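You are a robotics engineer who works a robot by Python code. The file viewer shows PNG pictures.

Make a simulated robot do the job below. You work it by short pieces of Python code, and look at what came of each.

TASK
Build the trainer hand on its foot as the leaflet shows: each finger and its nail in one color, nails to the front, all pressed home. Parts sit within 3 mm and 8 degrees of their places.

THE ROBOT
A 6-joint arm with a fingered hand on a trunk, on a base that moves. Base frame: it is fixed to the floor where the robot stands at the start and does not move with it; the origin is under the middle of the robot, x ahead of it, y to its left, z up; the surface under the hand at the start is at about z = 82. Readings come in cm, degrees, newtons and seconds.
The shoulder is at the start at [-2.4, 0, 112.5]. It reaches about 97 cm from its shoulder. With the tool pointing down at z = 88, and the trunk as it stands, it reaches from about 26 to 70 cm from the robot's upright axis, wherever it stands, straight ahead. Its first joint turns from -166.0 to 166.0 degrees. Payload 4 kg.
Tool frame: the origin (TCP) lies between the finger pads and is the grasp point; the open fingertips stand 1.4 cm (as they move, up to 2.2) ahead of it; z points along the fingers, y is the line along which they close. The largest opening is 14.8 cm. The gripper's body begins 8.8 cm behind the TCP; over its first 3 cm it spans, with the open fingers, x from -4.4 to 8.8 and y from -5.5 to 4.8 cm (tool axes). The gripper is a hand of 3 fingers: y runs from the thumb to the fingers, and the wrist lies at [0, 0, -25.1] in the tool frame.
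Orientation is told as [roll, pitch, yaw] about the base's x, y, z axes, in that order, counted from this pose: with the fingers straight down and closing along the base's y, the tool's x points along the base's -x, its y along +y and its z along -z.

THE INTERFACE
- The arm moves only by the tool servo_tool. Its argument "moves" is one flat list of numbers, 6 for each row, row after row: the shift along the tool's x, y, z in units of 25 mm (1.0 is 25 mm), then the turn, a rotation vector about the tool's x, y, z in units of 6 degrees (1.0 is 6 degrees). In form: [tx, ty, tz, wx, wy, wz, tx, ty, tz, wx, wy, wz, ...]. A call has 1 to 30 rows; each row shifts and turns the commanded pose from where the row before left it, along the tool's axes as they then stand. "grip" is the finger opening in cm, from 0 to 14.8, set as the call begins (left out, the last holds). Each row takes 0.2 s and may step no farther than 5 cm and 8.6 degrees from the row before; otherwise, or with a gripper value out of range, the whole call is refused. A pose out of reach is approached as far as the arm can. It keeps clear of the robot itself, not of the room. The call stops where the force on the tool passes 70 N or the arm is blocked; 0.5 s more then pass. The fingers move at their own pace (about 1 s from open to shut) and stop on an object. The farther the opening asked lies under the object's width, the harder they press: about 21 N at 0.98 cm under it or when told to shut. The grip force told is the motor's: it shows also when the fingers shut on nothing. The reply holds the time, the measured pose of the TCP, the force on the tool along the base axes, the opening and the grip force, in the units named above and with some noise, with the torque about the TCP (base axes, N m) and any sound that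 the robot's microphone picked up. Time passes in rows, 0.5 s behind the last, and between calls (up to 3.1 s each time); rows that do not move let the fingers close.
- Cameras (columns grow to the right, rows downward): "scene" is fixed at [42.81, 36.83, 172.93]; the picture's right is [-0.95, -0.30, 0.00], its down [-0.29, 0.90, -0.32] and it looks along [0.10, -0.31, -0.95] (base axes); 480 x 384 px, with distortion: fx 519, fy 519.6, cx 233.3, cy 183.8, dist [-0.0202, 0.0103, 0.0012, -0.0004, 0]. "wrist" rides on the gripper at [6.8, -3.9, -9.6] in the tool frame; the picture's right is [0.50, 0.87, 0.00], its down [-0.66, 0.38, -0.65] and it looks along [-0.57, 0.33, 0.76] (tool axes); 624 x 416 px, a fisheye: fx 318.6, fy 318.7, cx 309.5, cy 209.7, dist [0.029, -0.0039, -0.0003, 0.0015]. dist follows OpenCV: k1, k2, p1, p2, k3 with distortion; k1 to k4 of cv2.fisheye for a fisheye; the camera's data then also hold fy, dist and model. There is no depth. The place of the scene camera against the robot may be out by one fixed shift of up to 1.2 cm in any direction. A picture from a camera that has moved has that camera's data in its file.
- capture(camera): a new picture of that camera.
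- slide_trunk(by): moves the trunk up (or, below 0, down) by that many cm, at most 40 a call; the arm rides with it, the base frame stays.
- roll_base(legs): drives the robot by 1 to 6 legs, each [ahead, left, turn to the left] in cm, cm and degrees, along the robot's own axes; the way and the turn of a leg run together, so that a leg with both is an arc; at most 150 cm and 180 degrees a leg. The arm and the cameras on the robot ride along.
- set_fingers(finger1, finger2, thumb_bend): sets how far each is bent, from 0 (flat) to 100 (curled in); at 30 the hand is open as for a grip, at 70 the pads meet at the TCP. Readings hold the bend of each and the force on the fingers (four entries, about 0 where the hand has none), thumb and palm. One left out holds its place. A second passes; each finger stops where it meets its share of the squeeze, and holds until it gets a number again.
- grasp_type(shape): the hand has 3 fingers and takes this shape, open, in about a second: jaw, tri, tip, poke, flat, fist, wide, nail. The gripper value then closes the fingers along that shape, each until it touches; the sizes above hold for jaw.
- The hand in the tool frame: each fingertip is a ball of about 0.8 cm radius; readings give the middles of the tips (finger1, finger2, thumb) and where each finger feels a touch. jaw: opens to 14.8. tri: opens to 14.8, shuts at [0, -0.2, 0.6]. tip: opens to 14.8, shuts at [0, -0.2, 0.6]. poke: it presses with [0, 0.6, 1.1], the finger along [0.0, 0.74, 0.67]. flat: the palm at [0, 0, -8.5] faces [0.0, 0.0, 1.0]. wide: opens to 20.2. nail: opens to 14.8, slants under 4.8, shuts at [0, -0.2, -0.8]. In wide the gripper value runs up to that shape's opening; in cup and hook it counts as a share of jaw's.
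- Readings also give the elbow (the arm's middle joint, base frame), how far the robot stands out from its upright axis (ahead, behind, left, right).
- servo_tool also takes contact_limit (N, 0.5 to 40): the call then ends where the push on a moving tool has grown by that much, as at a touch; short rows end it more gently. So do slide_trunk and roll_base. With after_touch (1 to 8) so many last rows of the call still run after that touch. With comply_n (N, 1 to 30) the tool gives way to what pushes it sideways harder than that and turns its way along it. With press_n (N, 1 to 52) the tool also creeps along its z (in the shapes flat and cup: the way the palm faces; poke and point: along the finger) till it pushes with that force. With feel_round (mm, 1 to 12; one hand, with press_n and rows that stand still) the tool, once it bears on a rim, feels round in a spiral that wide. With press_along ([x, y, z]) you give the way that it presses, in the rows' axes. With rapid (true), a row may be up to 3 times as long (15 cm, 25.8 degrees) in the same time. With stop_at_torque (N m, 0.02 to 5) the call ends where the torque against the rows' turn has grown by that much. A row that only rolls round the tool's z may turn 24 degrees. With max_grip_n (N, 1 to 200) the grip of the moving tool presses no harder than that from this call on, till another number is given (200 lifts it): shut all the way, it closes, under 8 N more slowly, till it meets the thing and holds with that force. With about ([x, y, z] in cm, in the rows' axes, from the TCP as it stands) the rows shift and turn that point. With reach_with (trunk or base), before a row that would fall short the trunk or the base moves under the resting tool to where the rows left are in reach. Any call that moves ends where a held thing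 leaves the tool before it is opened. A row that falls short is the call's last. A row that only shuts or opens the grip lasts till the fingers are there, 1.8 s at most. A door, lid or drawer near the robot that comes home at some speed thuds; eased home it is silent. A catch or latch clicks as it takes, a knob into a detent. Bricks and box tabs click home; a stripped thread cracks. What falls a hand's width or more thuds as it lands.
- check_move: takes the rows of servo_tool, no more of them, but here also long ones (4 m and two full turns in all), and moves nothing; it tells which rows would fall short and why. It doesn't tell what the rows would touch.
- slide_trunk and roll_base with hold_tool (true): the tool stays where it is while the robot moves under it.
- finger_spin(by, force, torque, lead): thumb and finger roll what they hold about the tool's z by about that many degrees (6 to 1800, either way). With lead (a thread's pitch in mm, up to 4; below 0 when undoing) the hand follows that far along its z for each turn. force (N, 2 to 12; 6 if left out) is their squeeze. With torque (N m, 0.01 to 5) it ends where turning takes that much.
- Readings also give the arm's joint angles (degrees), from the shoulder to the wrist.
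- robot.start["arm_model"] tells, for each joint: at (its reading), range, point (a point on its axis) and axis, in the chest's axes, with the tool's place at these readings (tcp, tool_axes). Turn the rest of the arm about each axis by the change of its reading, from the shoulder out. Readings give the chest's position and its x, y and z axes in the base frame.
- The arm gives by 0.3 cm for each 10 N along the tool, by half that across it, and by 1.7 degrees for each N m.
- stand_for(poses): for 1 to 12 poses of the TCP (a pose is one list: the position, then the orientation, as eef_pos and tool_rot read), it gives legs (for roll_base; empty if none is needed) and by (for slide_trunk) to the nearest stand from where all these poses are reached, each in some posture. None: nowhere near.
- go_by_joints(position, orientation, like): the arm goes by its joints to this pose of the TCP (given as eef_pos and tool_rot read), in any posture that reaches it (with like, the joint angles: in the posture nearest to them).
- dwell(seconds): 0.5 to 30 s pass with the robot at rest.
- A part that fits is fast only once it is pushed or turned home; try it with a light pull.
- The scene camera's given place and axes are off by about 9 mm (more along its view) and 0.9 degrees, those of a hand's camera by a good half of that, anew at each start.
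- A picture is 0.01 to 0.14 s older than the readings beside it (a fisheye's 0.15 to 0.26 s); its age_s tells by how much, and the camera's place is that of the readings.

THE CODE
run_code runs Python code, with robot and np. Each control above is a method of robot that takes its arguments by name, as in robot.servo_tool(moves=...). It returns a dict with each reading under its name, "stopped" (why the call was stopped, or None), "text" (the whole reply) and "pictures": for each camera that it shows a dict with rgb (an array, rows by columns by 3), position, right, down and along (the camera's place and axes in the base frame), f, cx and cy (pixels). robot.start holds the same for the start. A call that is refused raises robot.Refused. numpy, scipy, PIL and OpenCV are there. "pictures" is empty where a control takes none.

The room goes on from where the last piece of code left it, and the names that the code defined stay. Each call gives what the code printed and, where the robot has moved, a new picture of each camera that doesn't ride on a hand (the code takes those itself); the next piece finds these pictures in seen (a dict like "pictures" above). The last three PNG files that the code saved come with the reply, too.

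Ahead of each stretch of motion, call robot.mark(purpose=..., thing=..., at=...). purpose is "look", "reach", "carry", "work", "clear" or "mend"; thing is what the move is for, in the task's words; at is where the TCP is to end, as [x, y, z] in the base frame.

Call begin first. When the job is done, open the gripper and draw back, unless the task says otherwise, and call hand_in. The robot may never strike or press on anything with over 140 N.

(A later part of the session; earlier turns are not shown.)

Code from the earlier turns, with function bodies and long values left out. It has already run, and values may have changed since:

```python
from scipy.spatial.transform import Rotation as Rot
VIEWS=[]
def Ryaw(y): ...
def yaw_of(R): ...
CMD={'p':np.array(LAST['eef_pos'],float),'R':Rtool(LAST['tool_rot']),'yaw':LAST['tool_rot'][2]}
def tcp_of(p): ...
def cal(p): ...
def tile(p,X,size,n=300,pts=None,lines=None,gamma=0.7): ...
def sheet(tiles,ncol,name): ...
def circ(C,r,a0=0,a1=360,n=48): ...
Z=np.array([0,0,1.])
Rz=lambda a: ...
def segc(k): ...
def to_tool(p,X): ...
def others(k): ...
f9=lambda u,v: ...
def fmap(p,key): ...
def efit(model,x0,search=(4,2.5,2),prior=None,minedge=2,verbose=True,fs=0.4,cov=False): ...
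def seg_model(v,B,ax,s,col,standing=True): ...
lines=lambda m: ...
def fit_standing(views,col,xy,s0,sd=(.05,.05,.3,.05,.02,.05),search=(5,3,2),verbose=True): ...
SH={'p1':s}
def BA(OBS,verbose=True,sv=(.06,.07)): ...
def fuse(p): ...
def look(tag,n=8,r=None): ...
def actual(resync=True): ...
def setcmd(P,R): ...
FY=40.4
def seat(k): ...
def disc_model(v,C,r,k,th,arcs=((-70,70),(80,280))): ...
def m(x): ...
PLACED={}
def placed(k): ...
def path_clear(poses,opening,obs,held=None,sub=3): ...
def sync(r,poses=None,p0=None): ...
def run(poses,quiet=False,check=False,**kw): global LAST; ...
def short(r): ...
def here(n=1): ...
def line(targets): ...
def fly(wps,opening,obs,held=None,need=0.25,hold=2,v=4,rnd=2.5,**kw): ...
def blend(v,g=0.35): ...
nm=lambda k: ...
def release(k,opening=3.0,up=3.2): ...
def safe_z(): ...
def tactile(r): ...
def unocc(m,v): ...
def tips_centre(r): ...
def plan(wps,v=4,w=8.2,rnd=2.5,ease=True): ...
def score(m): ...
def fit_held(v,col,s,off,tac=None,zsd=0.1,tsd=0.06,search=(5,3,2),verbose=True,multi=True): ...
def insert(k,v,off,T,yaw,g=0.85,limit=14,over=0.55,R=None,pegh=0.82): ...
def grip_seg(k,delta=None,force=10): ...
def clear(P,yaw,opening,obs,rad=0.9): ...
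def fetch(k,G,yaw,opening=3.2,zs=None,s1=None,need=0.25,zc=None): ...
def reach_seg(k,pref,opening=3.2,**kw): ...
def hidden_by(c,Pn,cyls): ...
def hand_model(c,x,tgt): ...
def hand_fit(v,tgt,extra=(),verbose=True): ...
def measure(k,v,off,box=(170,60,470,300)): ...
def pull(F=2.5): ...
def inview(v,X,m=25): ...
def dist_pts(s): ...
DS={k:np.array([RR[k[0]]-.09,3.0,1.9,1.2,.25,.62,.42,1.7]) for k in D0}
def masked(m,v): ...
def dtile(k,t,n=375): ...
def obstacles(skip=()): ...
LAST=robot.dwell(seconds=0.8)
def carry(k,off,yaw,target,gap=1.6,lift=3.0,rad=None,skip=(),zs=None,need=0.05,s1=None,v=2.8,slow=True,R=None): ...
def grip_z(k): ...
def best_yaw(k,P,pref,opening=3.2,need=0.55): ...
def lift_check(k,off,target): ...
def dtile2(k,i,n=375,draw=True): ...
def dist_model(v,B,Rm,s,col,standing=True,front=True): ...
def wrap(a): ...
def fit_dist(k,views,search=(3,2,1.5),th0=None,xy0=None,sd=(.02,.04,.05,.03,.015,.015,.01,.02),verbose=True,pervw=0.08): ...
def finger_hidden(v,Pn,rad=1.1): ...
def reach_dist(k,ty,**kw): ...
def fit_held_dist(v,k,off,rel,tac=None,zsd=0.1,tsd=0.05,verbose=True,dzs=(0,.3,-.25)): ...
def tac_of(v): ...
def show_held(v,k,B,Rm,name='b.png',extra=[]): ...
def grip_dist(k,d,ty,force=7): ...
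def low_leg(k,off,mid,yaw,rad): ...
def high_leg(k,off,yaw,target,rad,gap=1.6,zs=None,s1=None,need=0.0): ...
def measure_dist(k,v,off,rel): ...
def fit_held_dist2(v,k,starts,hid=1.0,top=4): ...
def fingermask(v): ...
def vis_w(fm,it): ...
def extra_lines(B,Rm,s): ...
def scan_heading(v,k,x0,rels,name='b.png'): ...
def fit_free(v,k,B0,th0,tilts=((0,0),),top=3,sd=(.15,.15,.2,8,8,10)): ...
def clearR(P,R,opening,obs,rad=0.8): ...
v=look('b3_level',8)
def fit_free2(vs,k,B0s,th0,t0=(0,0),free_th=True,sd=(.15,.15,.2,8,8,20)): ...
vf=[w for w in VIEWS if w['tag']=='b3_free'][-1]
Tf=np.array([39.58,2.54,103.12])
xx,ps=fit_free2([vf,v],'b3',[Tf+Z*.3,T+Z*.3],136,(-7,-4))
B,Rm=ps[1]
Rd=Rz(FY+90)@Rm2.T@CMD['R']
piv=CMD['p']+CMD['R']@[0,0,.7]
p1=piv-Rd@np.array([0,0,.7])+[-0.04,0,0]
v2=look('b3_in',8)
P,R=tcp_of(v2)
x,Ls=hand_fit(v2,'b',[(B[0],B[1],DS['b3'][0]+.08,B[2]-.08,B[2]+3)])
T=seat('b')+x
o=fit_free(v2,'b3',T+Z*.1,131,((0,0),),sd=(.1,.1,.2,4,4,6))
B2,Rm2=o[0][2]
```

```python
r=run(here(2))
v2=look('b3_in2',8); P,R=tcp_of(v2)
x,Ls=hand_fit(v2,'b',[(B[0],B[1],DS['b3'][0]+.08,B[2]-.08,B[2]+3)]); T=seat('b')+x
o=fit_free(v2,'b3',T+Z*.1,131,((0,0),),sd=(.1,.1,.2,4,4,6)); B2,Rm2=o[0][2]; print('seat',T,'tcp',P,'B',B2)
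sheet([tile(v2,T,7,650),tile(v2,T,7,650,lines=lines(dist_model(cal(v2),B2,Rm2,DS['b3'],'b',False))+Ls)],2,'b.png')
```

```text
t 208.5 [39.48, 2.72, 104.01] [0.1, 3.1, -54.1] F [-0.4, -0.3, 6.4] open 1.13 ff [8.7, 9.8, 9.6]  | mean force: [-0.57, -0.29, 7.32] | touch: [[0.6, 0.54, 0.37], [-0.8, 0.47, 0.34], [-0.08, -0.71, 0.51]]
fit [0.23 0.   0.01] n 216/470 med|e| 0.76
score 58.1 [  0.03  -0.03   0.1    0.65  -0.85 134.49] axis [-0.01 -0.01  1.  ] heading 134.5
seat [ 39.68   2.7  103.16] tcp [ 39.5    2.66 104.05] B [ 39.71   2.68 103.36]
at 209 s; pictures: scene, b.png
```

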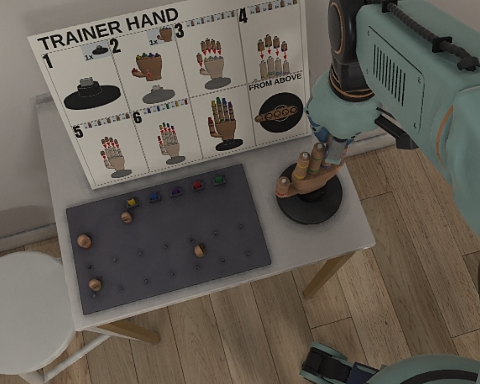

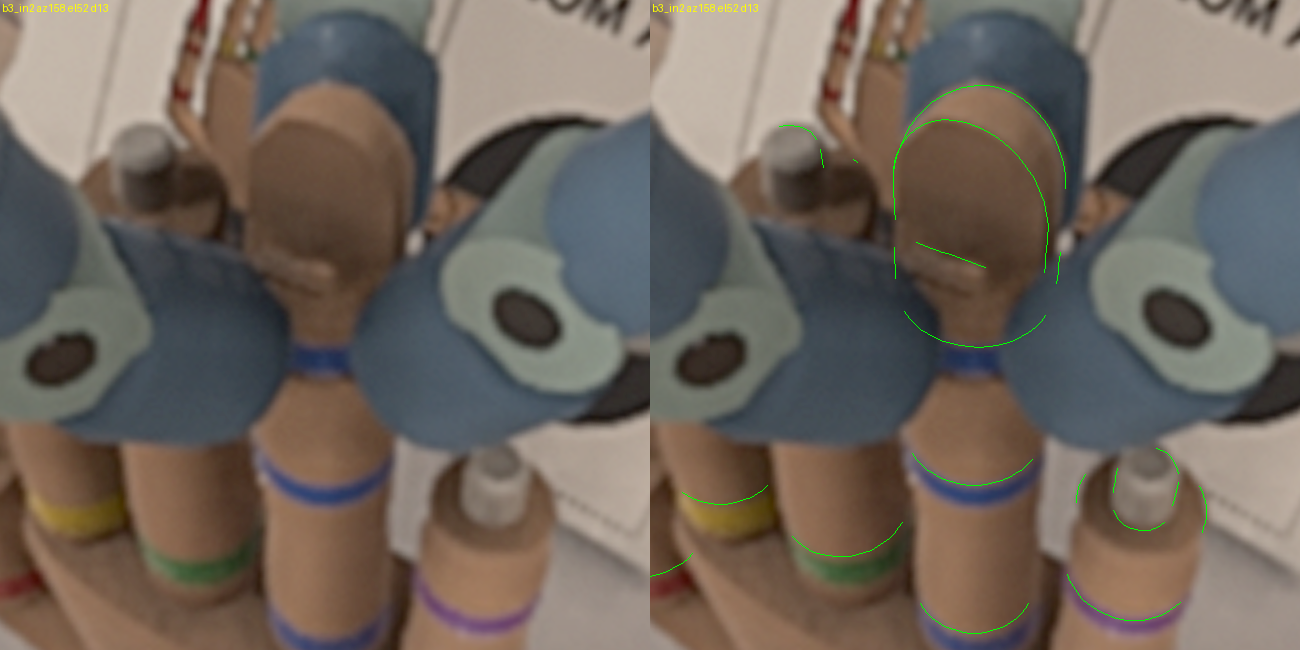

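```python
r=pull(2.5)
v2=look('b3_pull',8); P,R=tcp_of(v2)
x,Ls=hand_fit(v2,'b',[(B[0],B[1],DS['b3'][0]+.08,B[2]-.08,B[2]+3)]); T=seat('b')+x
o=fit_free(v2,'b3',T+Z*.1,131,((0,0),),sd=(.1,.1,.2,4,4,6)); B2,Rm2=o[0][2]; print('seat',T,'tcp',P,'B',B2)
sheet([tile(v2,T,5,650),tile(v2,T,5,650,lines=lines(dist_model(cal(v2),B2,Rm2,DS['b3'],'b',False))+Ls)],2,'b.png')
```

```text
t 209.6 [39.42, 2.58, 104.26] [0.2, 3.2, -54.2] F [-2.3, 0.5, 0.0] open 0.94 ff [6.0, 6.4, 5.5]  | mean force: [-0.77, -0.1, -0.06] | touch: [[0.74, 0.58, 0.44], [-0.84, 0.49, 0.45], [-0.13, -0.7, 0.64]]
fit [ 0.16 -0.03  0.  ] n 215/470 med|e| 0.63
score 58.8 [  0.02  -0.06   0.08   0.84  -0.84 133.27] axis [-0.01 -0.01  1.  ] heading 133.3
seat [ 39.61   2.66 103.15] tcp [ 39.41   2.6  104.24] B [ 39.63   2.6  103.33]
at 210 s; pictures: scene, b.png
```

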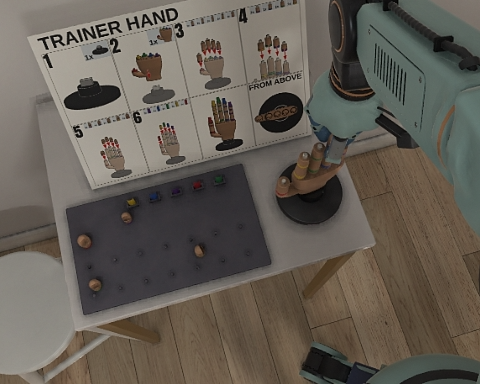

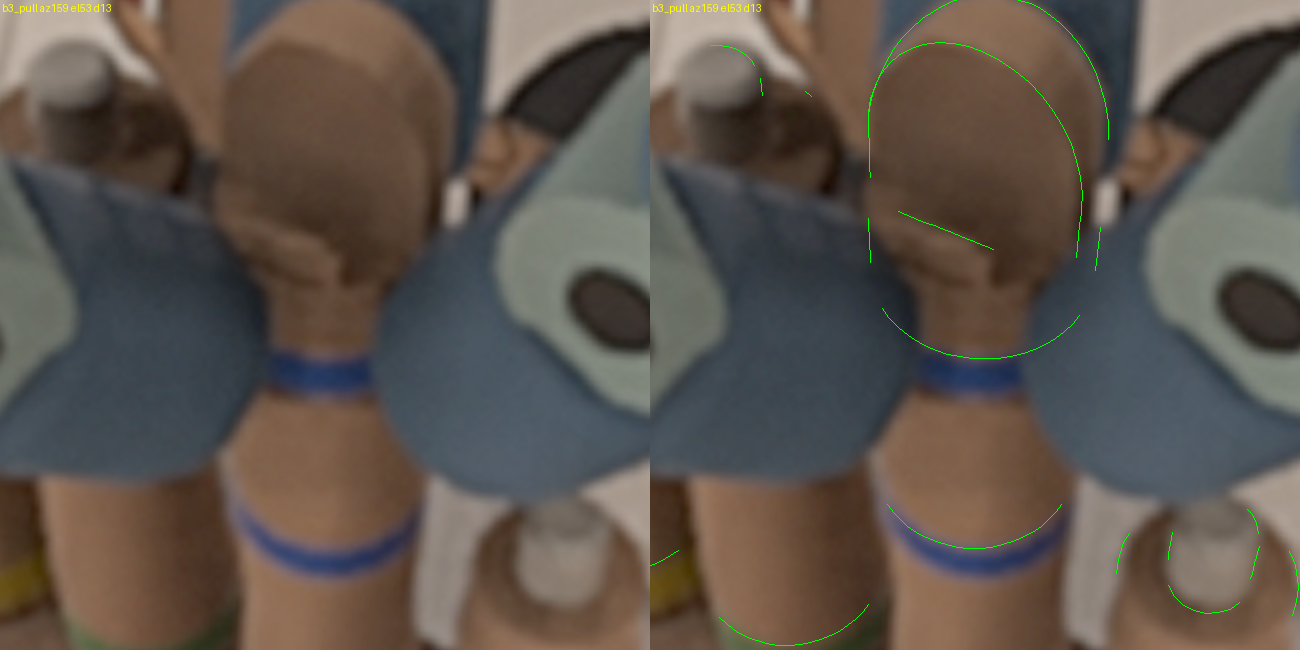

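```python
r=run(line([(CMD['p']+Z*0.3,CMD['R'],0.15)])+[(CMD['p']+Z*0.3,CMD['R'])]*2,contact_limit=4)
v2=look('b3_pull2',8); P,R=tcp_of(v2)
x,Ls=hand_fit(v2,'b',[(B[0],B[1],DS['b3'][0]+.08,B[2]-.08,B[2]+3)]); T=seat('b')+x
o=fit_free(v2,'b3',T+Z*.1,131,((0,0),),sd=(.1,.1,.2,4,4,6)); B2,Rm2=o[0][2]; print('seat',T,'tcp',P,'B',B2)
sheet([tile(v2,T,5,650),tile(v2,T,5,650,lines=lines(dist_model(cal(v2),B2,Rm2,DS['b3'],'b',False))+Ls)],2,'b.png')
```

```text
t 211.2 [39.44, 2.65, 104.41] [0.1, 3.2, -54.2] F [0.0, -0.6, -0.7] open 0.91 ff [5.4, 6.2, 5.1]  | mean force: [-0.29, 0.13, 0.07] | touch: [[0.73, 0.58, 0.59], [-0.83, 0.52, 0.5], [-0.13, -0.57, 0.53]]
fit [ 0.26 -0.1   0.06] n 217/470 med|e| 0.52
score 53.6 [  0.03   0.02   0.12  -0.59  -1.66 133.35] axis [-0.03  0.01  1.  ] heading 133.3
seat [ 39.72   2.59 103.2 ] tcp [ 39.47   2.62 104.4 ] B [ 39.74   2.61 103.42]
at 211 s; pictures: scene, b.png
```

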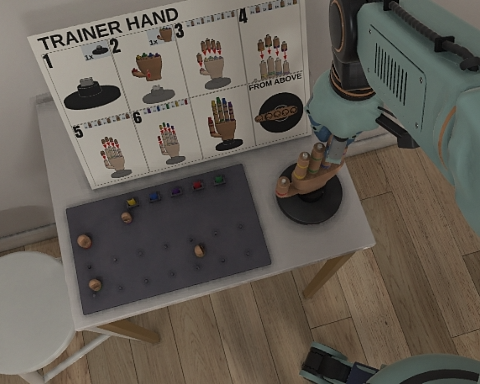

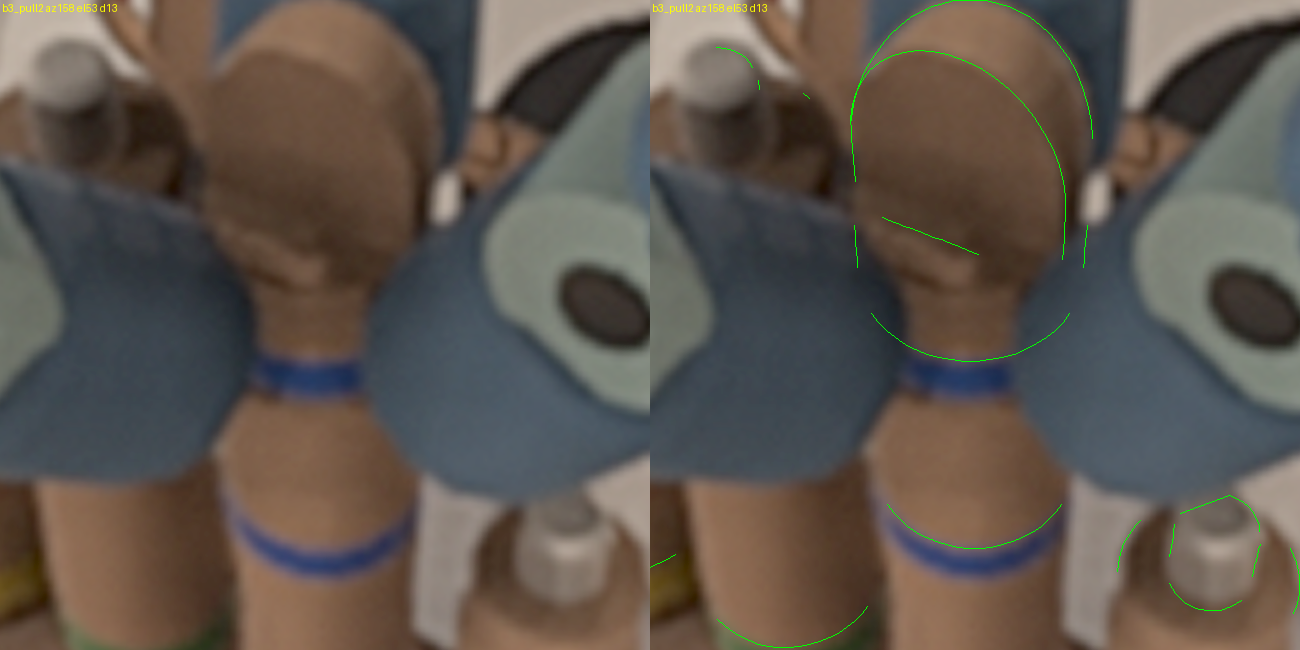

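```python
r=run(line([(CMD['p']+Z*0.4,CMD['R'],0.2)])+[(CMD['p']+Z*0.4,CMD['R'])]*2,contact_limit=3.5)
print(LAST['grasp_force'],LAST['fingertips'],LAST['bend'])
v2=look('b3_pull3',8); P,R=tcp_of(v2)
x,Ls=hand_fit(v2,'b',[(B[0],B[1],DS['b3'][0]+.08,B[2]-.08,B[2]+3)]); T=seat('b')+x
o=fit_free(v2,'b3',T+Z*.1,131,((0,0),),sd=(.1,.1,.2,4,4,6)); B2,Rm2=o[0][2]; print('seat',T,'tcp',P,'B',B2)
sheet([tile(v2,T,5,650),tile(v2,T,5,650,lines=lines(dist_model(cal(v2),B2,Rm2,DS['b3'],'b',False))+Ls)],2,'b.png')
```

```text
t 212.1 [39.43, 2.7, 104.78] [0.1, 3.2, -54.2] F [-1.5, -0.7, -0.8] open 0.91 ff [5.5, 6.1, 5.3]  | mean force: [-0.2, -0.25, -1.38] | touch: [[0.72, 0.58, 0.61], [-0.76, 0.52, 0.61], [-0.11, -0.63, 0.61]]
6.4 [[1.3, 0.81, 0.63], [-1.26, 0.82, 0.58], [-0.02, -1.23, 0.63]] [67.0, 66.0, 68.0]
fit [0.19 0.04 0.01] n 221/470 med|e| 0.63
score 58.0 [  0.08   0.02   0.34   0.18  -0.09 131.66] axis [-0. -0.  1.] heading 131.7
seat [ 39.64   2.74 103.15] tcp [ 39.41   2.76 104.8 ] B [ 39.72   2.75 103.59]
at 212 s; pictures: scene, b.png
```

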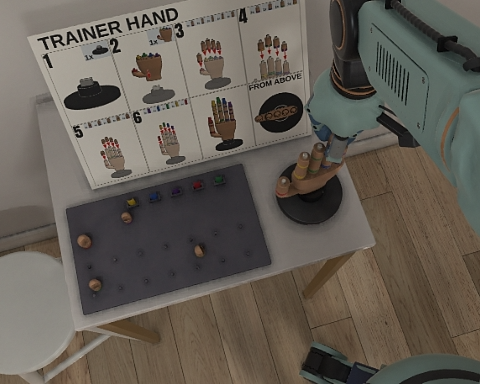

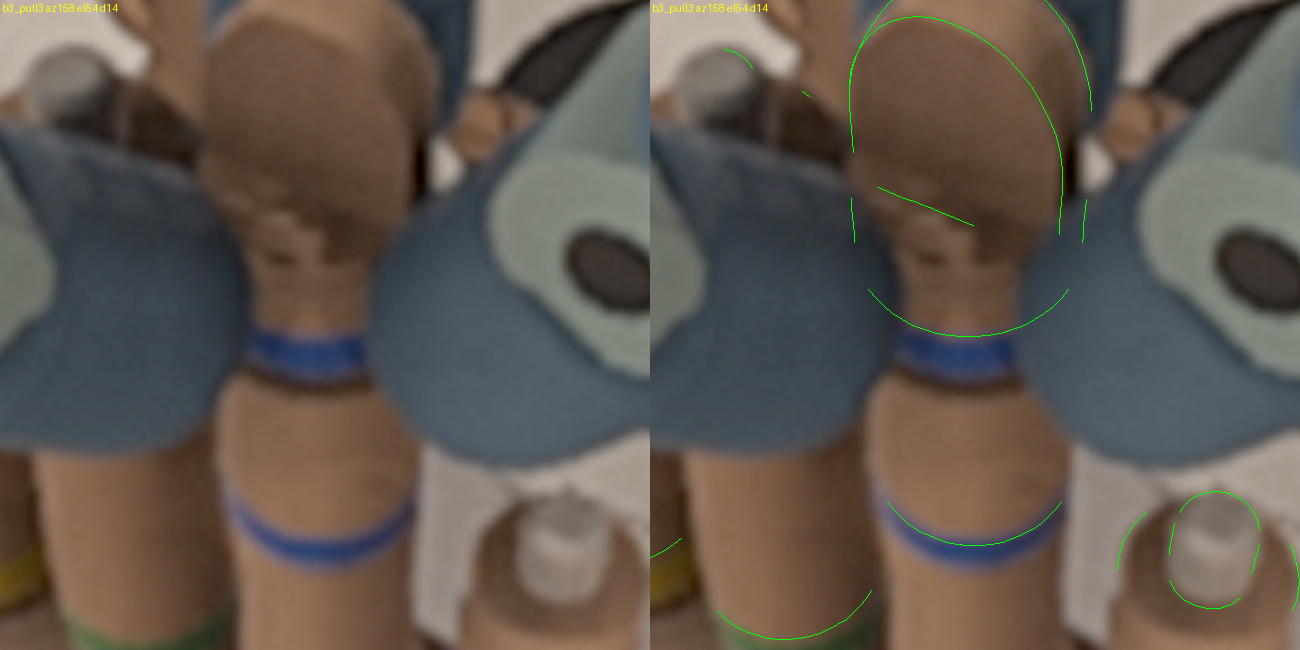

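```python
r=run(line([(CMD['p']+Z*0.45,CMD['R'],0.15)])+[(CMD['p']+Z*0.45,CMD['R'])]*2,contact_limit=2.5)
print(r['text'])
v2=look('b3_pull4',8); P,R=tcp_of(v2)
x,Ls=hand_fit(v2,'b',[(B[0],B[1],DS['b3'][0]+.08,B[2]-.08,B[2]+3)]); T=seat('b')+x
o=fit_free(v2,'b3',T+Z*.6,131,((0,0),),sd=(.1,.1,.3,4,4,6)); B2,Rm2=o[0][2]; print('seat',T,'tcp',P,'B',B2)
sheet([tile(v2,T,7,650),tile(v2,T,7,650,lines=lines(dist_model(cal(v2),B2,Rm2,DS['b3'],'b',False))+Ls)],2,'b.png')
```

```text
t 213.9 [39.44, 2.69, 105.29] [0.1, 3.2, -54.2] F [-0.2, -0.5, 0.7] open 0.95 ff [5.4, 7.1, 5.4]  | mean force: [0.06, -0.19, 0.01] | touch: [[0.61, 0.52, 0.48], [-0.77, 0.54, 0.44], [-0.05, -0.63, 0.59]] | heard: pop
clock: 213.9
eef_pos: [39.44, 2.69, 105.29]
tool_rot: [0.1, 3.2, -54.2]
contact_force: [-0.2, -0.5, 0.7]
mean force: [0.06, -0.19, 0.01]
ft_torque: [-0.02, -0.01, -0.01]
opening: 0.95
grasp_force: 6.3
shape: jaw
bend: [67.0, 67.0, 68.0]
finger forces: [5.4, 7.1, 0.0, 0.0, 5.4, 0.0]
fingertips: [[1.23, 0.73, 0.57], [-1.12, 0.79, 0.52], [0.0, -1.08, 0.59]]
touch: [[0.61, 0.52, 0.48], [-0.77, 0.54, 0.44], [-0.05, -0.63, 0.59]]
joint angles: [55.1, 13.3, 0.0, 107.3, 7.1, 58.4, -98.9]
elbow: [26.09, 28.32, 146.64]
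joints allow a turn about the tool's z of: [270.0, -70.0]
trunk travel left (down, up): [-27.5, 4.2]
robot x, y, heading: [17.76, 39.42, -4.1]
stands out: [30.9, 27.8, 34.3, 41.9]
chest position: [12.24, 39.75, 112.93]
chest axes: [[0.9886, -0.0717, -0.1322], [0.0723, 0.9974, 0.0], [0.1319, -0.0096, 0.9912]]
heard: pop
stops so far: 1
fit [ 0.14 -0.01 -0.06] n 219/470 med|e| 0.58
score 8.2 [  0.02   0.02   0.14  -2.22   1.32 128.64] axis [0.02 0.04 1.  ] heading 128.7
seat [ 39.59   2.69 103.08] tcp [ 39.47   2.68 105.35] B [ 39.62   2.71 103.82]
at 214 s; pictures: scene, b.png
```

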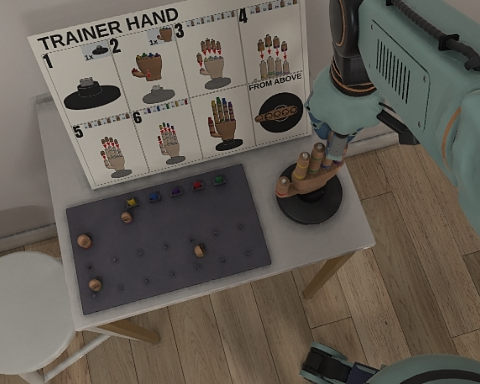

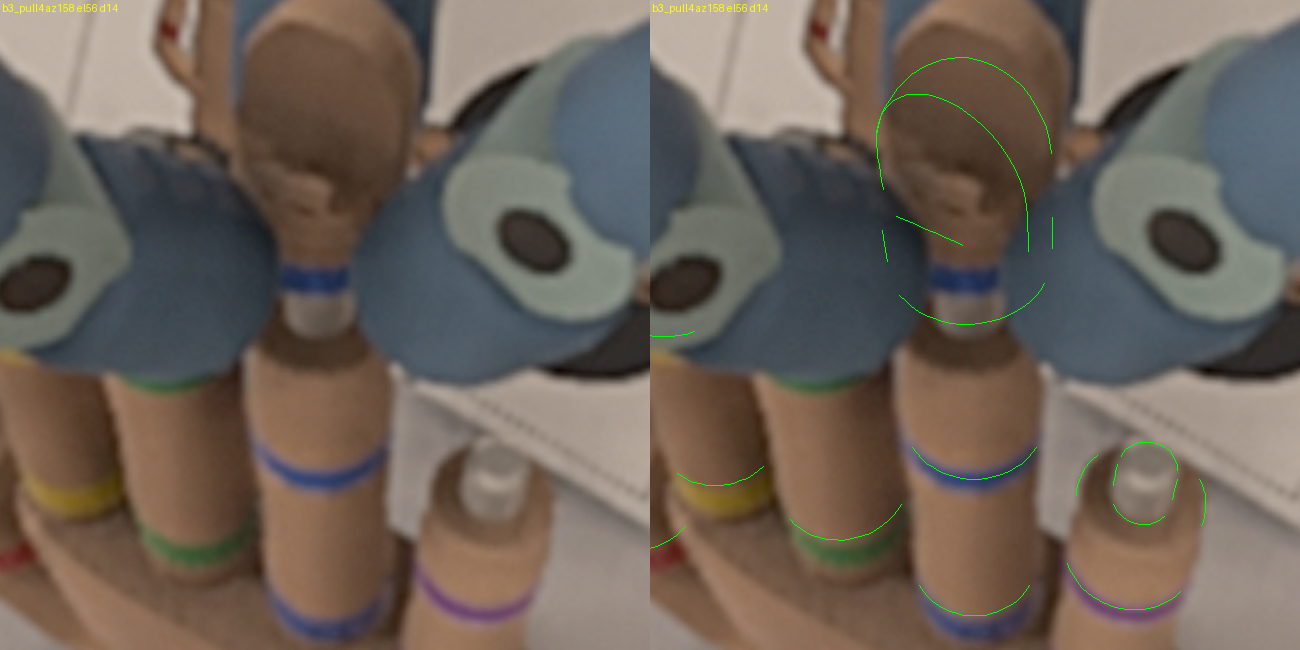

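```python
for dz in (1.0,1.3,1.6):
    o=fit_free(v2,'b3',T+Z*dz,131,((0,0),),sd=(.08,.08,.3,4,4,6)); print(o[0][2][0]-T, to_tool(v2,o[0][2][0]))
    if dz==1.3: B2,Rm2=o[0][2]
sheet([tile(v2,T+Z*1.2,7,650),tile(v2,T+Z*1.2,7,650,lines=lines(dist_model(cal(v2),B2,Rm2,DS['b3'],'b',False))+Ls+extra_lines(B2,Rm2,DS['b3'])+[circ(T,.8,-180,180,40),circ(T+Z*.82,.35,-180,180,40)])],2,'b.png')
for w in VIEWS[-9:]: 
    print(w['tag'],np.round(tcp_of(w)[0],2),w['read'].get('mean force'),w['read']['finger forces'])
tt=[w for w in VIEWS if w['tag'] in('b3_regrip','b3_in2','b3_pull','b3_pull2','b3_pull3','b3_pull4')]
ts=[]
for w in tt:
    P_,R_=tcp_of(w); ts.append(tile(w,P_+R_@[0,0,.3],6,430))
sheet(ts,3,'a.png')
```

```text
score 9.6 [ -0.     0.     0.08  -0.32   0.08 130.58] axis [0.   0.01 1.  ] heading 130.6
[-0.    0.    1.08] [-0.12  0.1   1.17]
score 64.3 [  0.04   0.01   0.3    1.5   -0.93 135.14] axis [-0.02 -0.03  1.  ] heading 135.2
[0.04 0.01 1.6 ] [-0.11  0.14  0.66]
score 64.2 [  0.03   0.01   0.03   1.34  -1.27 135.18] axis [-0.02 -0.02  1.  ] heading 135.2
[0.03 0.01 1.63] [-0.1   0.14  0.63]
b3_free [ 39.18   2.27 105.11] [0.05, -0.11, 0.51] [0.3, 0.0, 0.1, 0.0, 0.0, 0.1]
b3_level [ 39.45   2.77 104.68] [0.39, 0.01, -0.05] [0.0, 0.1, 0.1, 0.0, 0.1, 0.1]
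b3_regrip [ 39.47   2.74 104.67] [-0.22, -0.33, 0.05] [6.2, 5.5, 0.0, 0.1, 6.2, 0.0]
b3_in [ 39.5    2.64 104.06] None [8.9, 9.8, 0.0, 0.0, 9.6, 0.0]
b3_in2 [ 39.5    2.66 104.05] [-0.57, -0.29, 7.32] [8.7, 9.8, 0.0, 0.0, 9.6, 0.1]
b3_pull [ 39.41   2.6  104.24] [-0.77, -0.1, -0.06] [6.0, 6.4, 0.1, 0.1, 5.5, 0.1]
b3_pull2 [ 39.47   2.62 104.4 ] [-0.29, 0.13, 0.07] [5.4, 6.2, 0.1, 0.1, 5.1, 0.0]
b3_pull3 [ 39.41   2.76 104.8 ] [-0.2, -0.25, -1.38] [5.5, 6.1, 0.0, 0.0, 5.3, 0.1]
b3_pull4 [ 39.47   2.68 105.35] [0.06, -0.19, 0.01] [5.4, 7.1, 0.0, 0.0, 5.4, 0.0]
at 214 s; pictures: b.png, a.png
```

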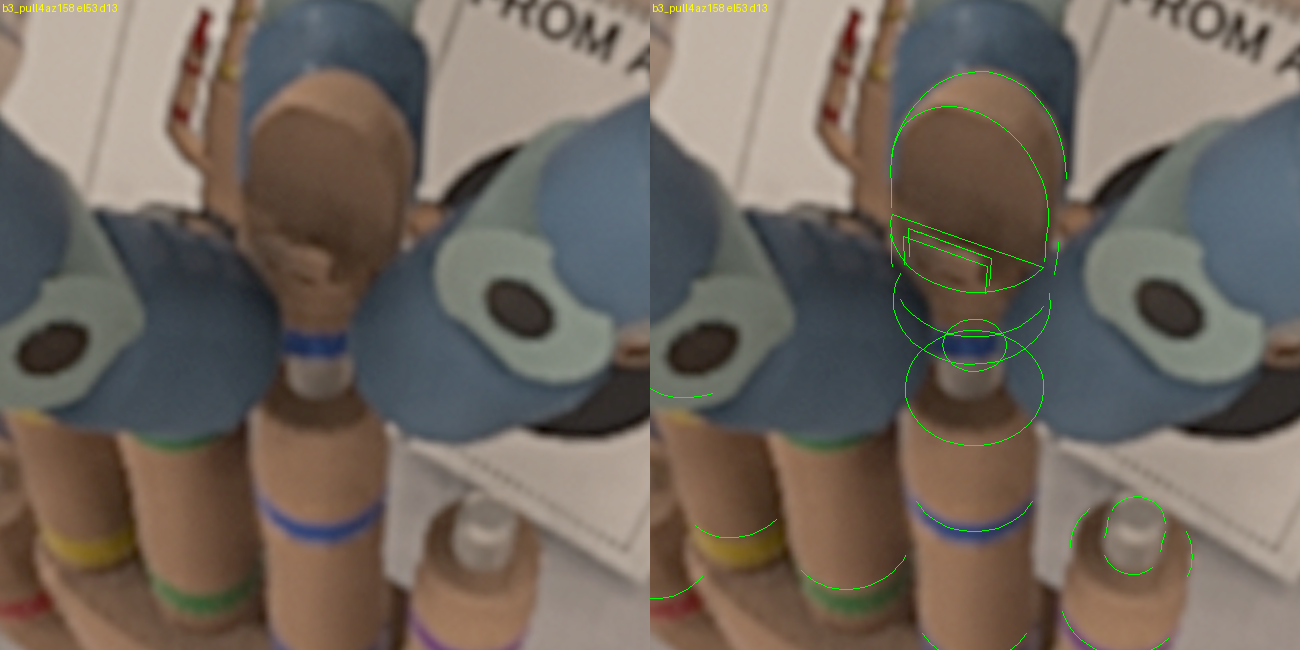

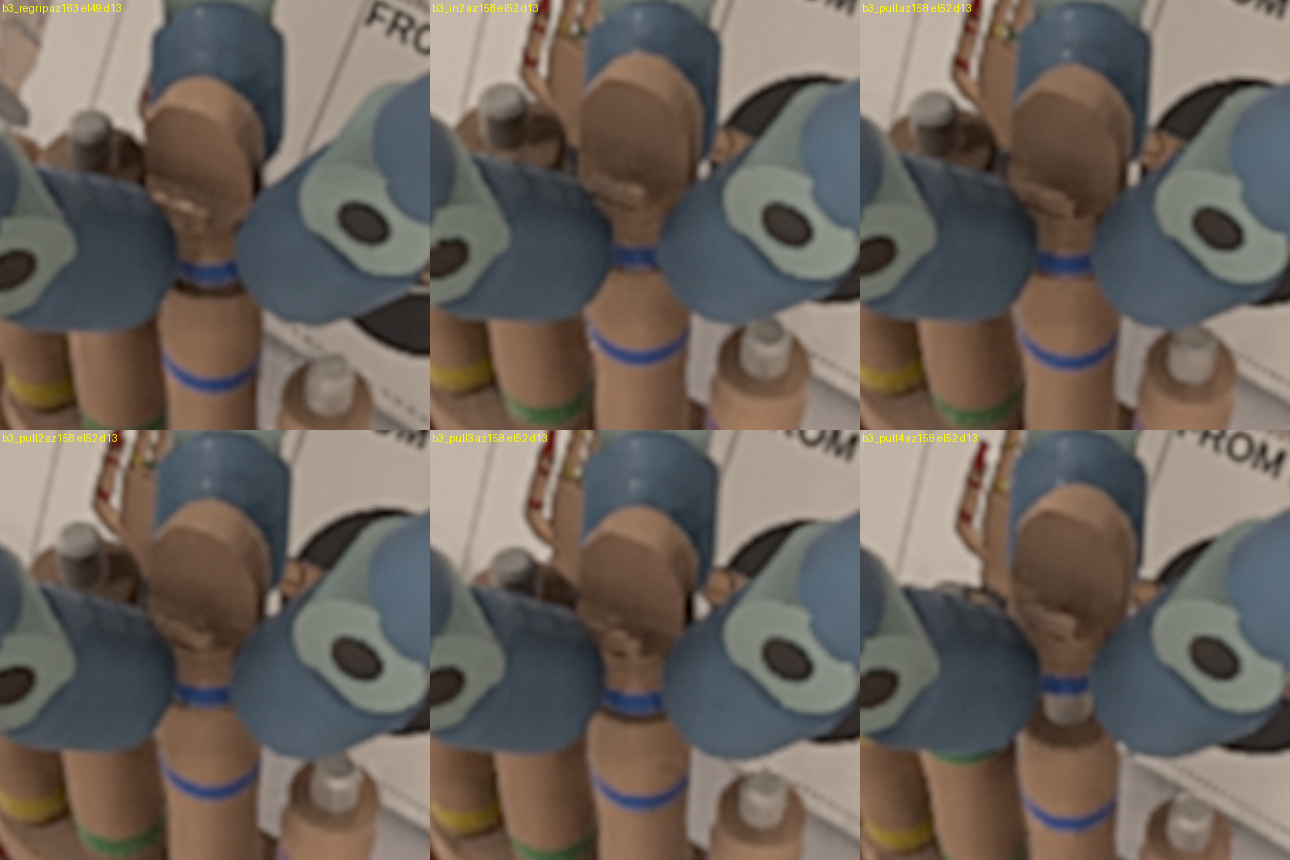

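```python
robot.mark(purpose='mend',thing=nm('b3'),at=(CMD['p']-Z*1.15).tolist())
Rd=Rz(-3)@CMD['R']; p=CMD['p'].copy()
r=run(line([(p-Z*0.45,Rd,0.45),(p-Z*1.3,Rd,0.22)])+[(p-Z*1.3,Rd)]*2,contact_limit=3)
print(LAST['grasp_force'],LAST['fingertips'],LAST['bend'])
v2=look('b3_set',8); P,R=tcp_of(v2)
x,Ls=hand_fit(v2,'b',[(B[0],B[1],DS['b3'][0]+.08,B[2]-.08,B[2]+3)]); T=seat('b')+x
for dz in (.3,.7):
    o=fit_free(v2,'b3',T+Z*dz,132,((0,0),),sd=(.08,.08,.3,4,4,6)); B2,Rm2=o[0][2]; print('seat',T,'tcp',P,'B-T',B2-T,to_tool(v2,B2))
sheet([tile(v2,T+Z*.7,6,650),tile(v2,T+Z*.7,6,650,lines=lines(dist_model(cal(v2),B2,Rm2,DS['b3'],'b',False))+Ls)],2,'b.png')
```

```text
t 215.3 [39.47, 2.61, 104.57] [0.1, 3.2, -57.1] F [0.4, 0.0, -0.8] open 1.08 ff [6.3, 9.2, 7.0] STOP stopped in row 4: the force on the tool changed by as much a | touch: [[0.64, 0.62, 0.54], [-0.76, 0.52, 0.5], [-0.25, -0.62, 0.49]]
7.7 [[1.14, 0.8, 0.64], [-1.26, 0.73, 0.47], [0.03, -1.12, 0.46]] [67.0, 67.0, 68.0]
fit [ 0.11 -0.08 -0.01] n 211/470 med|e| 0.71
score 14.1 [  0.     0.03   0.12   0.16   0.4  132.49] axis [ 0.01 -0.    1.  ] heading 132.5
seat [ 39.57   2.62 103.14] tcp [ 39.47   2.64 104.64] B-T [0.   0.03 0.42] [-0.1   0.09  1.08]
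score 55.8 [  0.07   0.02   0.19   0.54   0.84 124.84] axis [ 0.01 -0.01  1.  ] heading 124.8
seat [ 39.57   2.62 103.14] tcp [ 39.47   2.64 104.64] B-T [0.07 0.02 0.89] [-0.12  0.14  0.61]
at 215 s; pictures: scene, b.png
```

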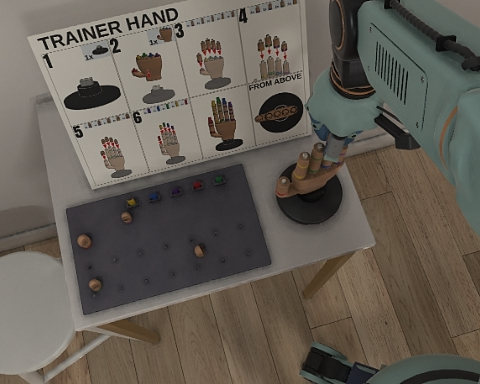

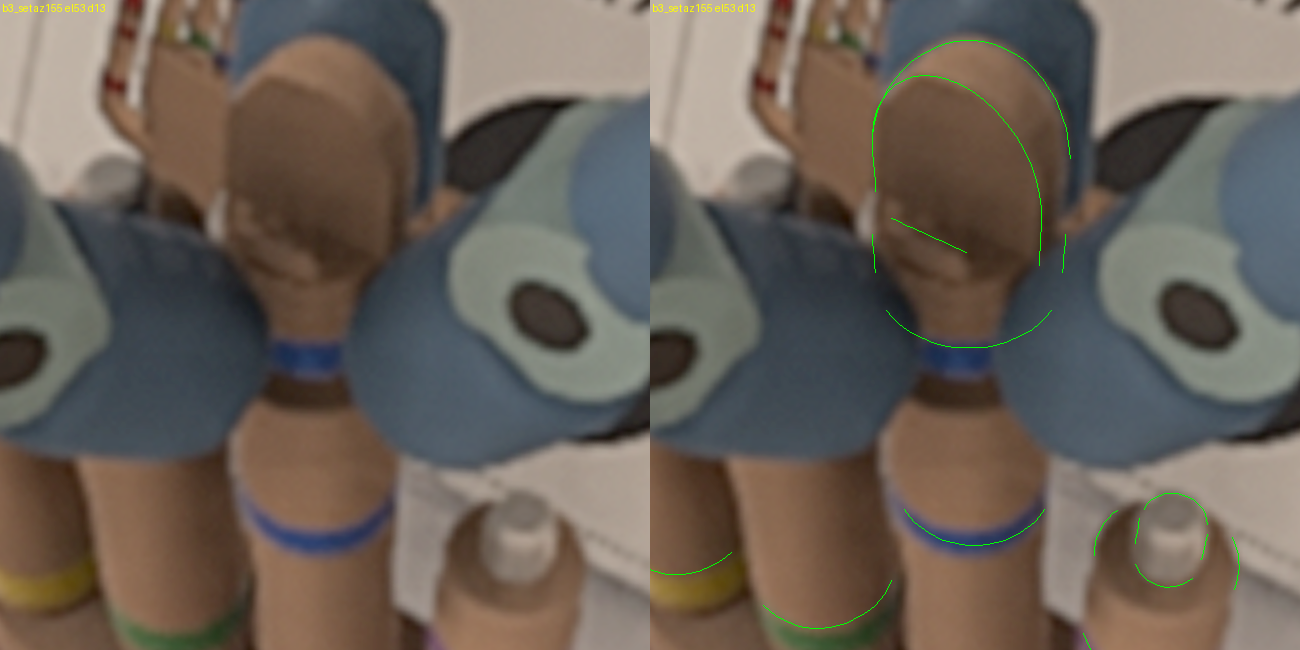

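```python
z0=actual(False)[0][2]
r=run(here(5),press_n=3,press_along=(CMD['R'].T@[0,0,-1.]).tolist())
print(r['text'])
v2=look('b3_set2',8); P,R=tcp_of(v2); print('sank',z0-P[2]); 
x,Ls=hand_fit(v2,'b',[(B[0],B[1],DS['b3'][0]+.08,B[2]-.08,B[2]+3)]); T=seat('b')+x
for dz in (P[2]-.62-T[2],):
    o=fit_free(v2,'b3',T+Z*dz,132,((0,0),),sd=(.08,.08,.3,4,4,6)); B2,Rm2=o[0][2]; print('seat',T,'tcp',P,'B-T',B2-T,to_tool(v2,B2))
sheet([tile(v2,T+Z*.7,6,650),tile(v2,T+Z*.7,6,650,lines=lines(dist_model(cal(v2),B2,Rm2,DS['b3'],'b',False))+Ls)],2,'b.png')
```

```text
t 216.5 [39.45, 2.77, 104.61] [0.2, 3.0, -56.9] F [-0.5, -0.2, 3.3] open 1.04 ff [7.5, 10.1, 8.2]  | mean force: [0.23, 0.08, 2.66] | touch: [[0.69, 0.62, 0.57], [-0.89, 0.51, 0.51], [-0.21, -0.64, 0.56]]
clock: 216.5
eef_pos: [39.45, 2.77, 104.61]
tool_rot: [0.2, 3.0, -56.9]
contact_force: [-0.5, -0.2, 3.3]
mean force: [0.23, 0.08, 2.66]
ft_torque: [0.03, -0.02, 0.0]
opening: 1.04
grasp_force: 8.9
shape: jaw
bend: [67.0, 67.0, 68.0]
finger forces: [7.5, 10.1, 0.1, 0.0, 8.2, 0.1]
fingertips: [[1.12, 0.65, 0.63], [-1.22, 0.66, 0.45], [-0.07, -1.15, 0.61]]
touch: [[0.69, 0.62, 0.57], [-0.89, 0.51, 0.51], [-0.21, -0.64, 0.56]]
joint angles: [55.1, 13.8, 0.0, 107.8, 7.4, 57.4, -96.3]
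elbow: [26.37, 28.47, 146.5]
joints allow a turn about the tool's z of: [260.0, -70.0]
trunk travel left (down, up): [-27.5, 4.2]
robot x, y, heading: [17.76, 39.42, -4.1]
stands out: [30.8, 27.8, 34.4, 41.9]
chest position: [12.23, 39.77, 112.93]
chest axes: [[0.9886, -0.0717, -0.1321], [0.0723, 0.9974, -0.0001], [0.1318, -0.0094, 0.9912]]
stops so far: 1
sank 0.09077528241651578
fit [ 0.11 -0.01 -0.02] n 212/470 med|e| 0.69
score 54.9 [  0.07  -0.     0.07  -0.37   0.97 127.39] axis [0.02 0.01 1.  ] heading 127.4
seat [ 39.56   2.69 103.12] tcp [ 39.46   2.71 104.55] B-T [ 0.07 -0.    0.88] [-0.14  0.13  0.54]
at 217 s; pictures: scene, b.png
```

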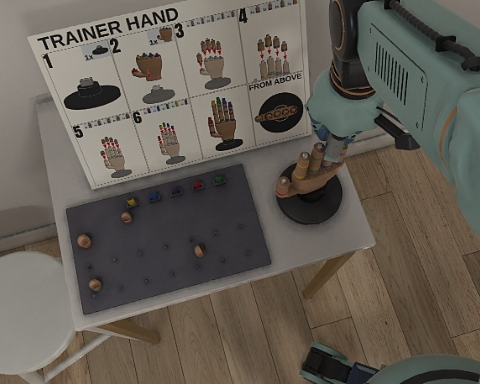

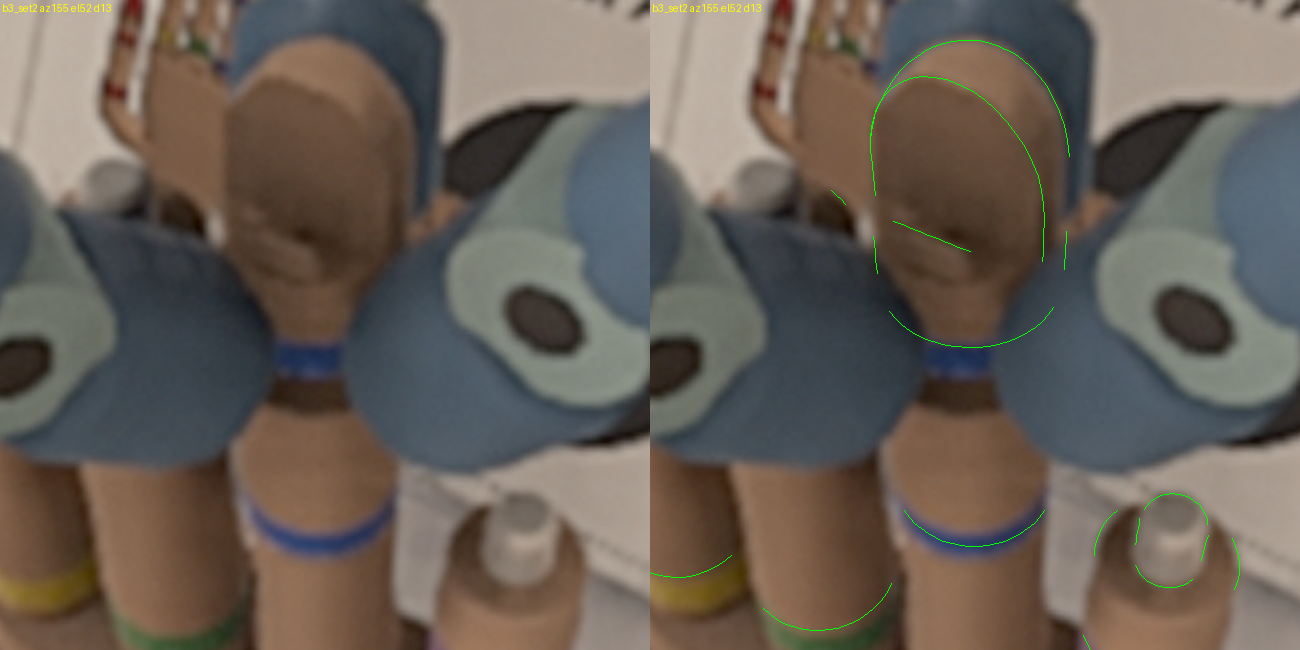

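```python
print(CMD['p'],P); z0=P[2]
setcmd(np.r_[CMD['p'][:2],P[2]],CMD['R'])
q=CMD['p']+[-0.13,0.05,0]
r=run(line([(q,CMD['R'],0.07)])+[(q,CMD['R'])]*4,press_n=2,press_along=(CMD['R'].T@[0,0,-1.]).tolist())
v2=look('b3_set3',8); P,R=tcp_of(v2); print('sank',z0-P[2]); setcmd(np.r_[CMD['p'][:2],P[2]],CMD['R'])
x,Ls=hand_fit(v2,'b',[(B[0],B[1],DS['b3'][0]+.08,B[2]-.08,B[2]+3)]); T=seat('b')+x
for dz in (P[2]-.58-T[2],):
    o=fit_free(v2,'b3',T+Z*dz,132,((0,0),),sd=(.08,.08,.3,4,4,6)); B2,Rm2=o[0][2]; print('seat',T,'tcp',P,'B-T',B2-T,to_tool(v2,B2))
sheet([tile(v2,T+Z*.7,6,650),tile(v2,T+Z*.7,6,650,lines=lines(dist_model(cal(v2),B2,Rm2,DS['b3'],'b',False))+Ls)],2,'b.png')
```

```text
[ 39.5    2.63 104.64] [ 39.46   2.71 104.55]
t 218.2 [39.33, 2.79, 104.62] [0.1, 3.1, -57.0] F [-0.3, -0.9, 2.8] open 1.05 ff [5.6, 7.7, 5.9]  | mean force: [0.06, -0.16, 2.23] | touch: [[0.62, 0.58, 0.57], [-0.79, 0.51, 0.5], [-0.29, -0.66, 0.51]]
sank -0.010080304369196824
fit [0.12 0.   0.04] n 218/470 med|e| 0.70
score 59.4 [  0.01   0.04  -0.02  -0.41  -0.64 130.31] axis [-0.01  0.01  1.  ] heading 130.3
seat [ 39.57   2.7  103.18] tcp [ 39.34   2.81 104.56] B-T [0.01 0.04 0.78] [-0.22  0.16  0.58]
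at 218 s; pictures: scene, b.png
```

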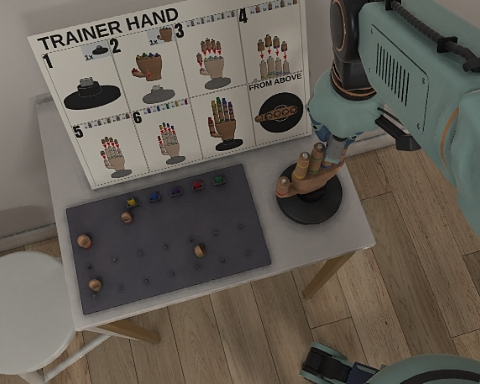

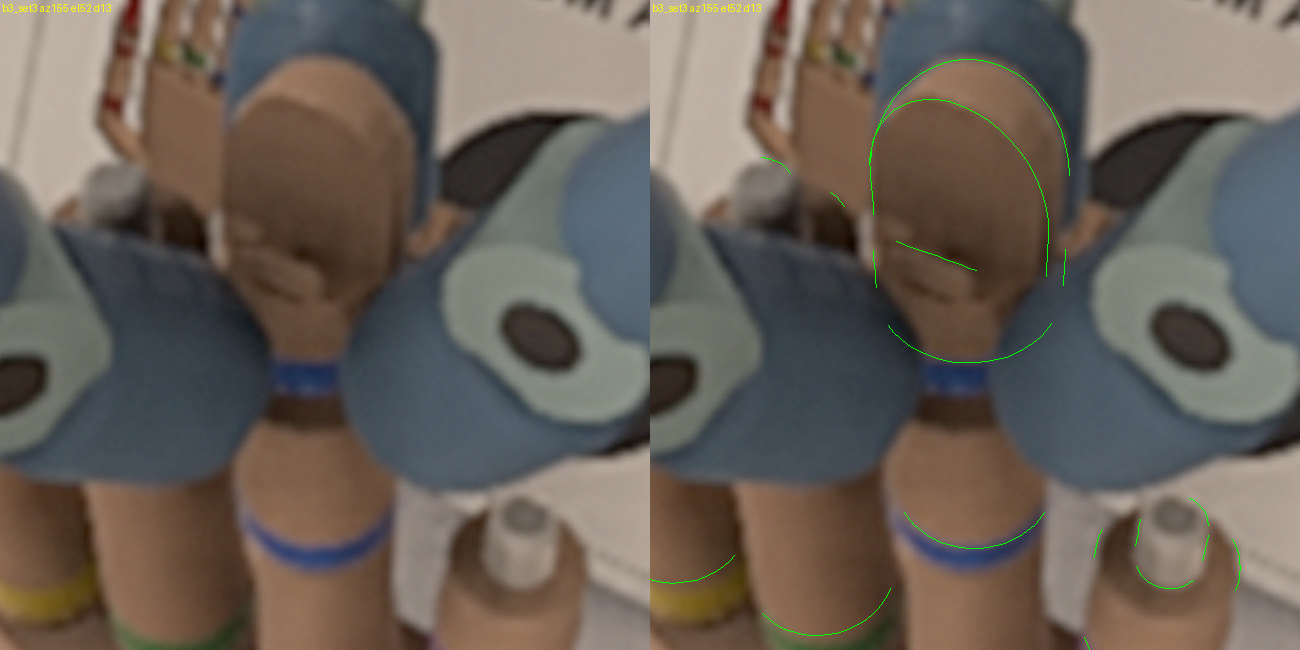

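```python
q=CMD['p']+[0.05,-0.02,0.3]
r=run(line([(q,CMD['R'],0.3)])+[(q,CMD['R'])]*2)
v2=look('b3_set4',8); P,R=tcp_of(v2); print(P,CMD['p'])
x,Ls=hand_fit(v2,'b',[(B[0],B[1],DS['b3'][0]+.08,B[2]-.08,B[2]+3)]); T=seat('b')+x
for dz in (P[2]-.6-T[2],):
    o=fit_free(v2,'b3',T+Z*dz,131,((0,0),),sd=(.08,.08,.3,4,4,6)); B2,Rm2=o[0][2]; print('seat',T,'tcp',P,'B-T',B2-T,to_tool(v2,B2))
sheet([tile(v2,T+Z*.7,6,650),tile(v2,T+Z*.7,6,650,lines=lines(dist_model(cal(v2),B2,Rm2,DS['b3'],'b',False))+Ls)],2,'b.png')
print(SH['b2'],SH['g2'],SH['p2'],SH['y2'],PLACED)
```

```text
t 219.4 [39.42, 2.85, 104.74] [0.1, 3.1, -57.0] F [-0.3, -0.8, -1.4] open 1.02 ff [5.1, 7.9, 5.8]  | mean force: [-0.31, -0.54, -1.09] | touch: [[0.59, 0.6, 0.69], [-0.84, 0.52, 0.54], [-0.12, -0.68, 0.55]]
[ 39.48   2.82 104.72] [ 39.42   2.66 104.86]
fit [ 0.18 -0.05 -0.  ] n 220/470 med|e| 0.68
score 58.9 [  0.03   0.09  -0.09  -2.29   0.92 128.92] axis [0.02 0.04 1.  ] heading 129.0
seat [ 39.63   2.65 103.14] tcp [ 39.48   2.82 104.72] B-T [0.03 0.09 0.89] [-0.2   0.1   0.68]
[0.85 0.81 2.5  0.8  0.34 0.52] [0.91 0.86 2.61 0.81 0.35 0.51] [0.82 0.75 1.91 0.79 0.34 0.52] [0.88 0.82 2.3  0.8  0.35 0.52] {'p1': 96.0, 'b1': 96.53, 'g1': 96.93, 'y1': 96.53, 'r1': 91.65, 'g2': 101.38, 'y2': np.float64(100.5339111643491), 'b2': np.float64(100.64208214009682), 'p2': 99.17}
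at 219 s; pictures: scene, b.png
```

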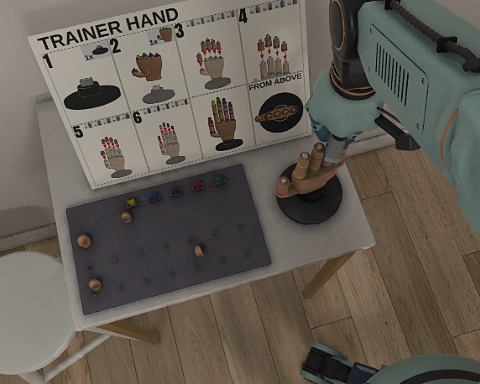

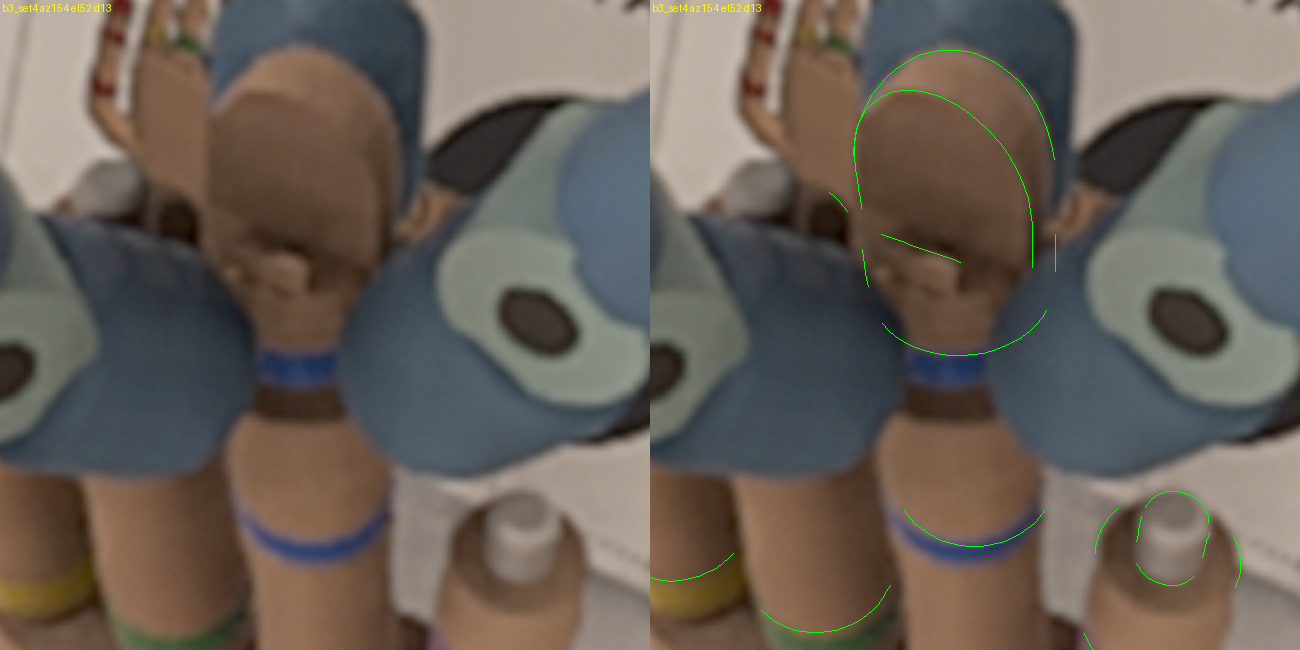

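```python
G=np.array([39.52,2.66,B2[2]+0.6+0.72]); robot.mark(purpose='mend',thing=nm('b3'),at=G.tolist())
setcmd((CMD['p']+P)/2,CMD['R'])
poses=line([(G,Ryaw(-54),0.4)])
r=run(here(2)+poses+[poses[-1]]*2,grip=2.6)
v=look('b3_level2',8); P,R=tcp_of(v); blend(v)
x,Ls=hand_fit(v,'b',[(B[0],B[1],DS['b3'][0]+.08,103.6,107)]); T=seat('b')+x; print('seat',T,'tcp',P)
o=fit_free(v,'b3',T+Z*.8,130,((0,0),(3,3),(-3,-3)),sd=(.08,.08,.3,5,5,10))
B,Rm=o[0][2]; print(B-T,to_tool(v,B)); show_held(v,'b3',B,Rm,extra=extra_lines(B,Rm,DS['b3'])+Ls)
```

```text
t 221.4 [39.65, 2.72, 105.33] [0.1, 0.0, -54.0] F [-0.1, 0.3, -1.0] open 2.64 ff [0.1, 0.0, 0.0]  | mean force: [0.12, 0.26, -0.35]
pose err [0.08 0.11 0.  ] [-0.01  0.1   0.09]
fit [ 0.14 -0.02 -0.01] n 228/470 med|e| 0.60
seat [ 39.59   2.67 103.13] tcp [ 39.6    2.77 105.35]
score 70.2 [  0.1    0.1    0.11  -0.04   0.78 130.  ] axis [0.01 0.   1.  ] heading 130.0
score 69.9 [  0.09   0.1    0.14  -0.24   0.01 130.3 ] axis [0. 0. 1.] heading 130.3
score 69.9 [  0.09   0.1    0.13  -0.18   0.42 130.24] axis [0.01 0.   1.  ] heading 130.2
[0.1  0.1  0.91] [-0.05  0.07  1.31]
at 221 s; pictures: scene, b.png
```

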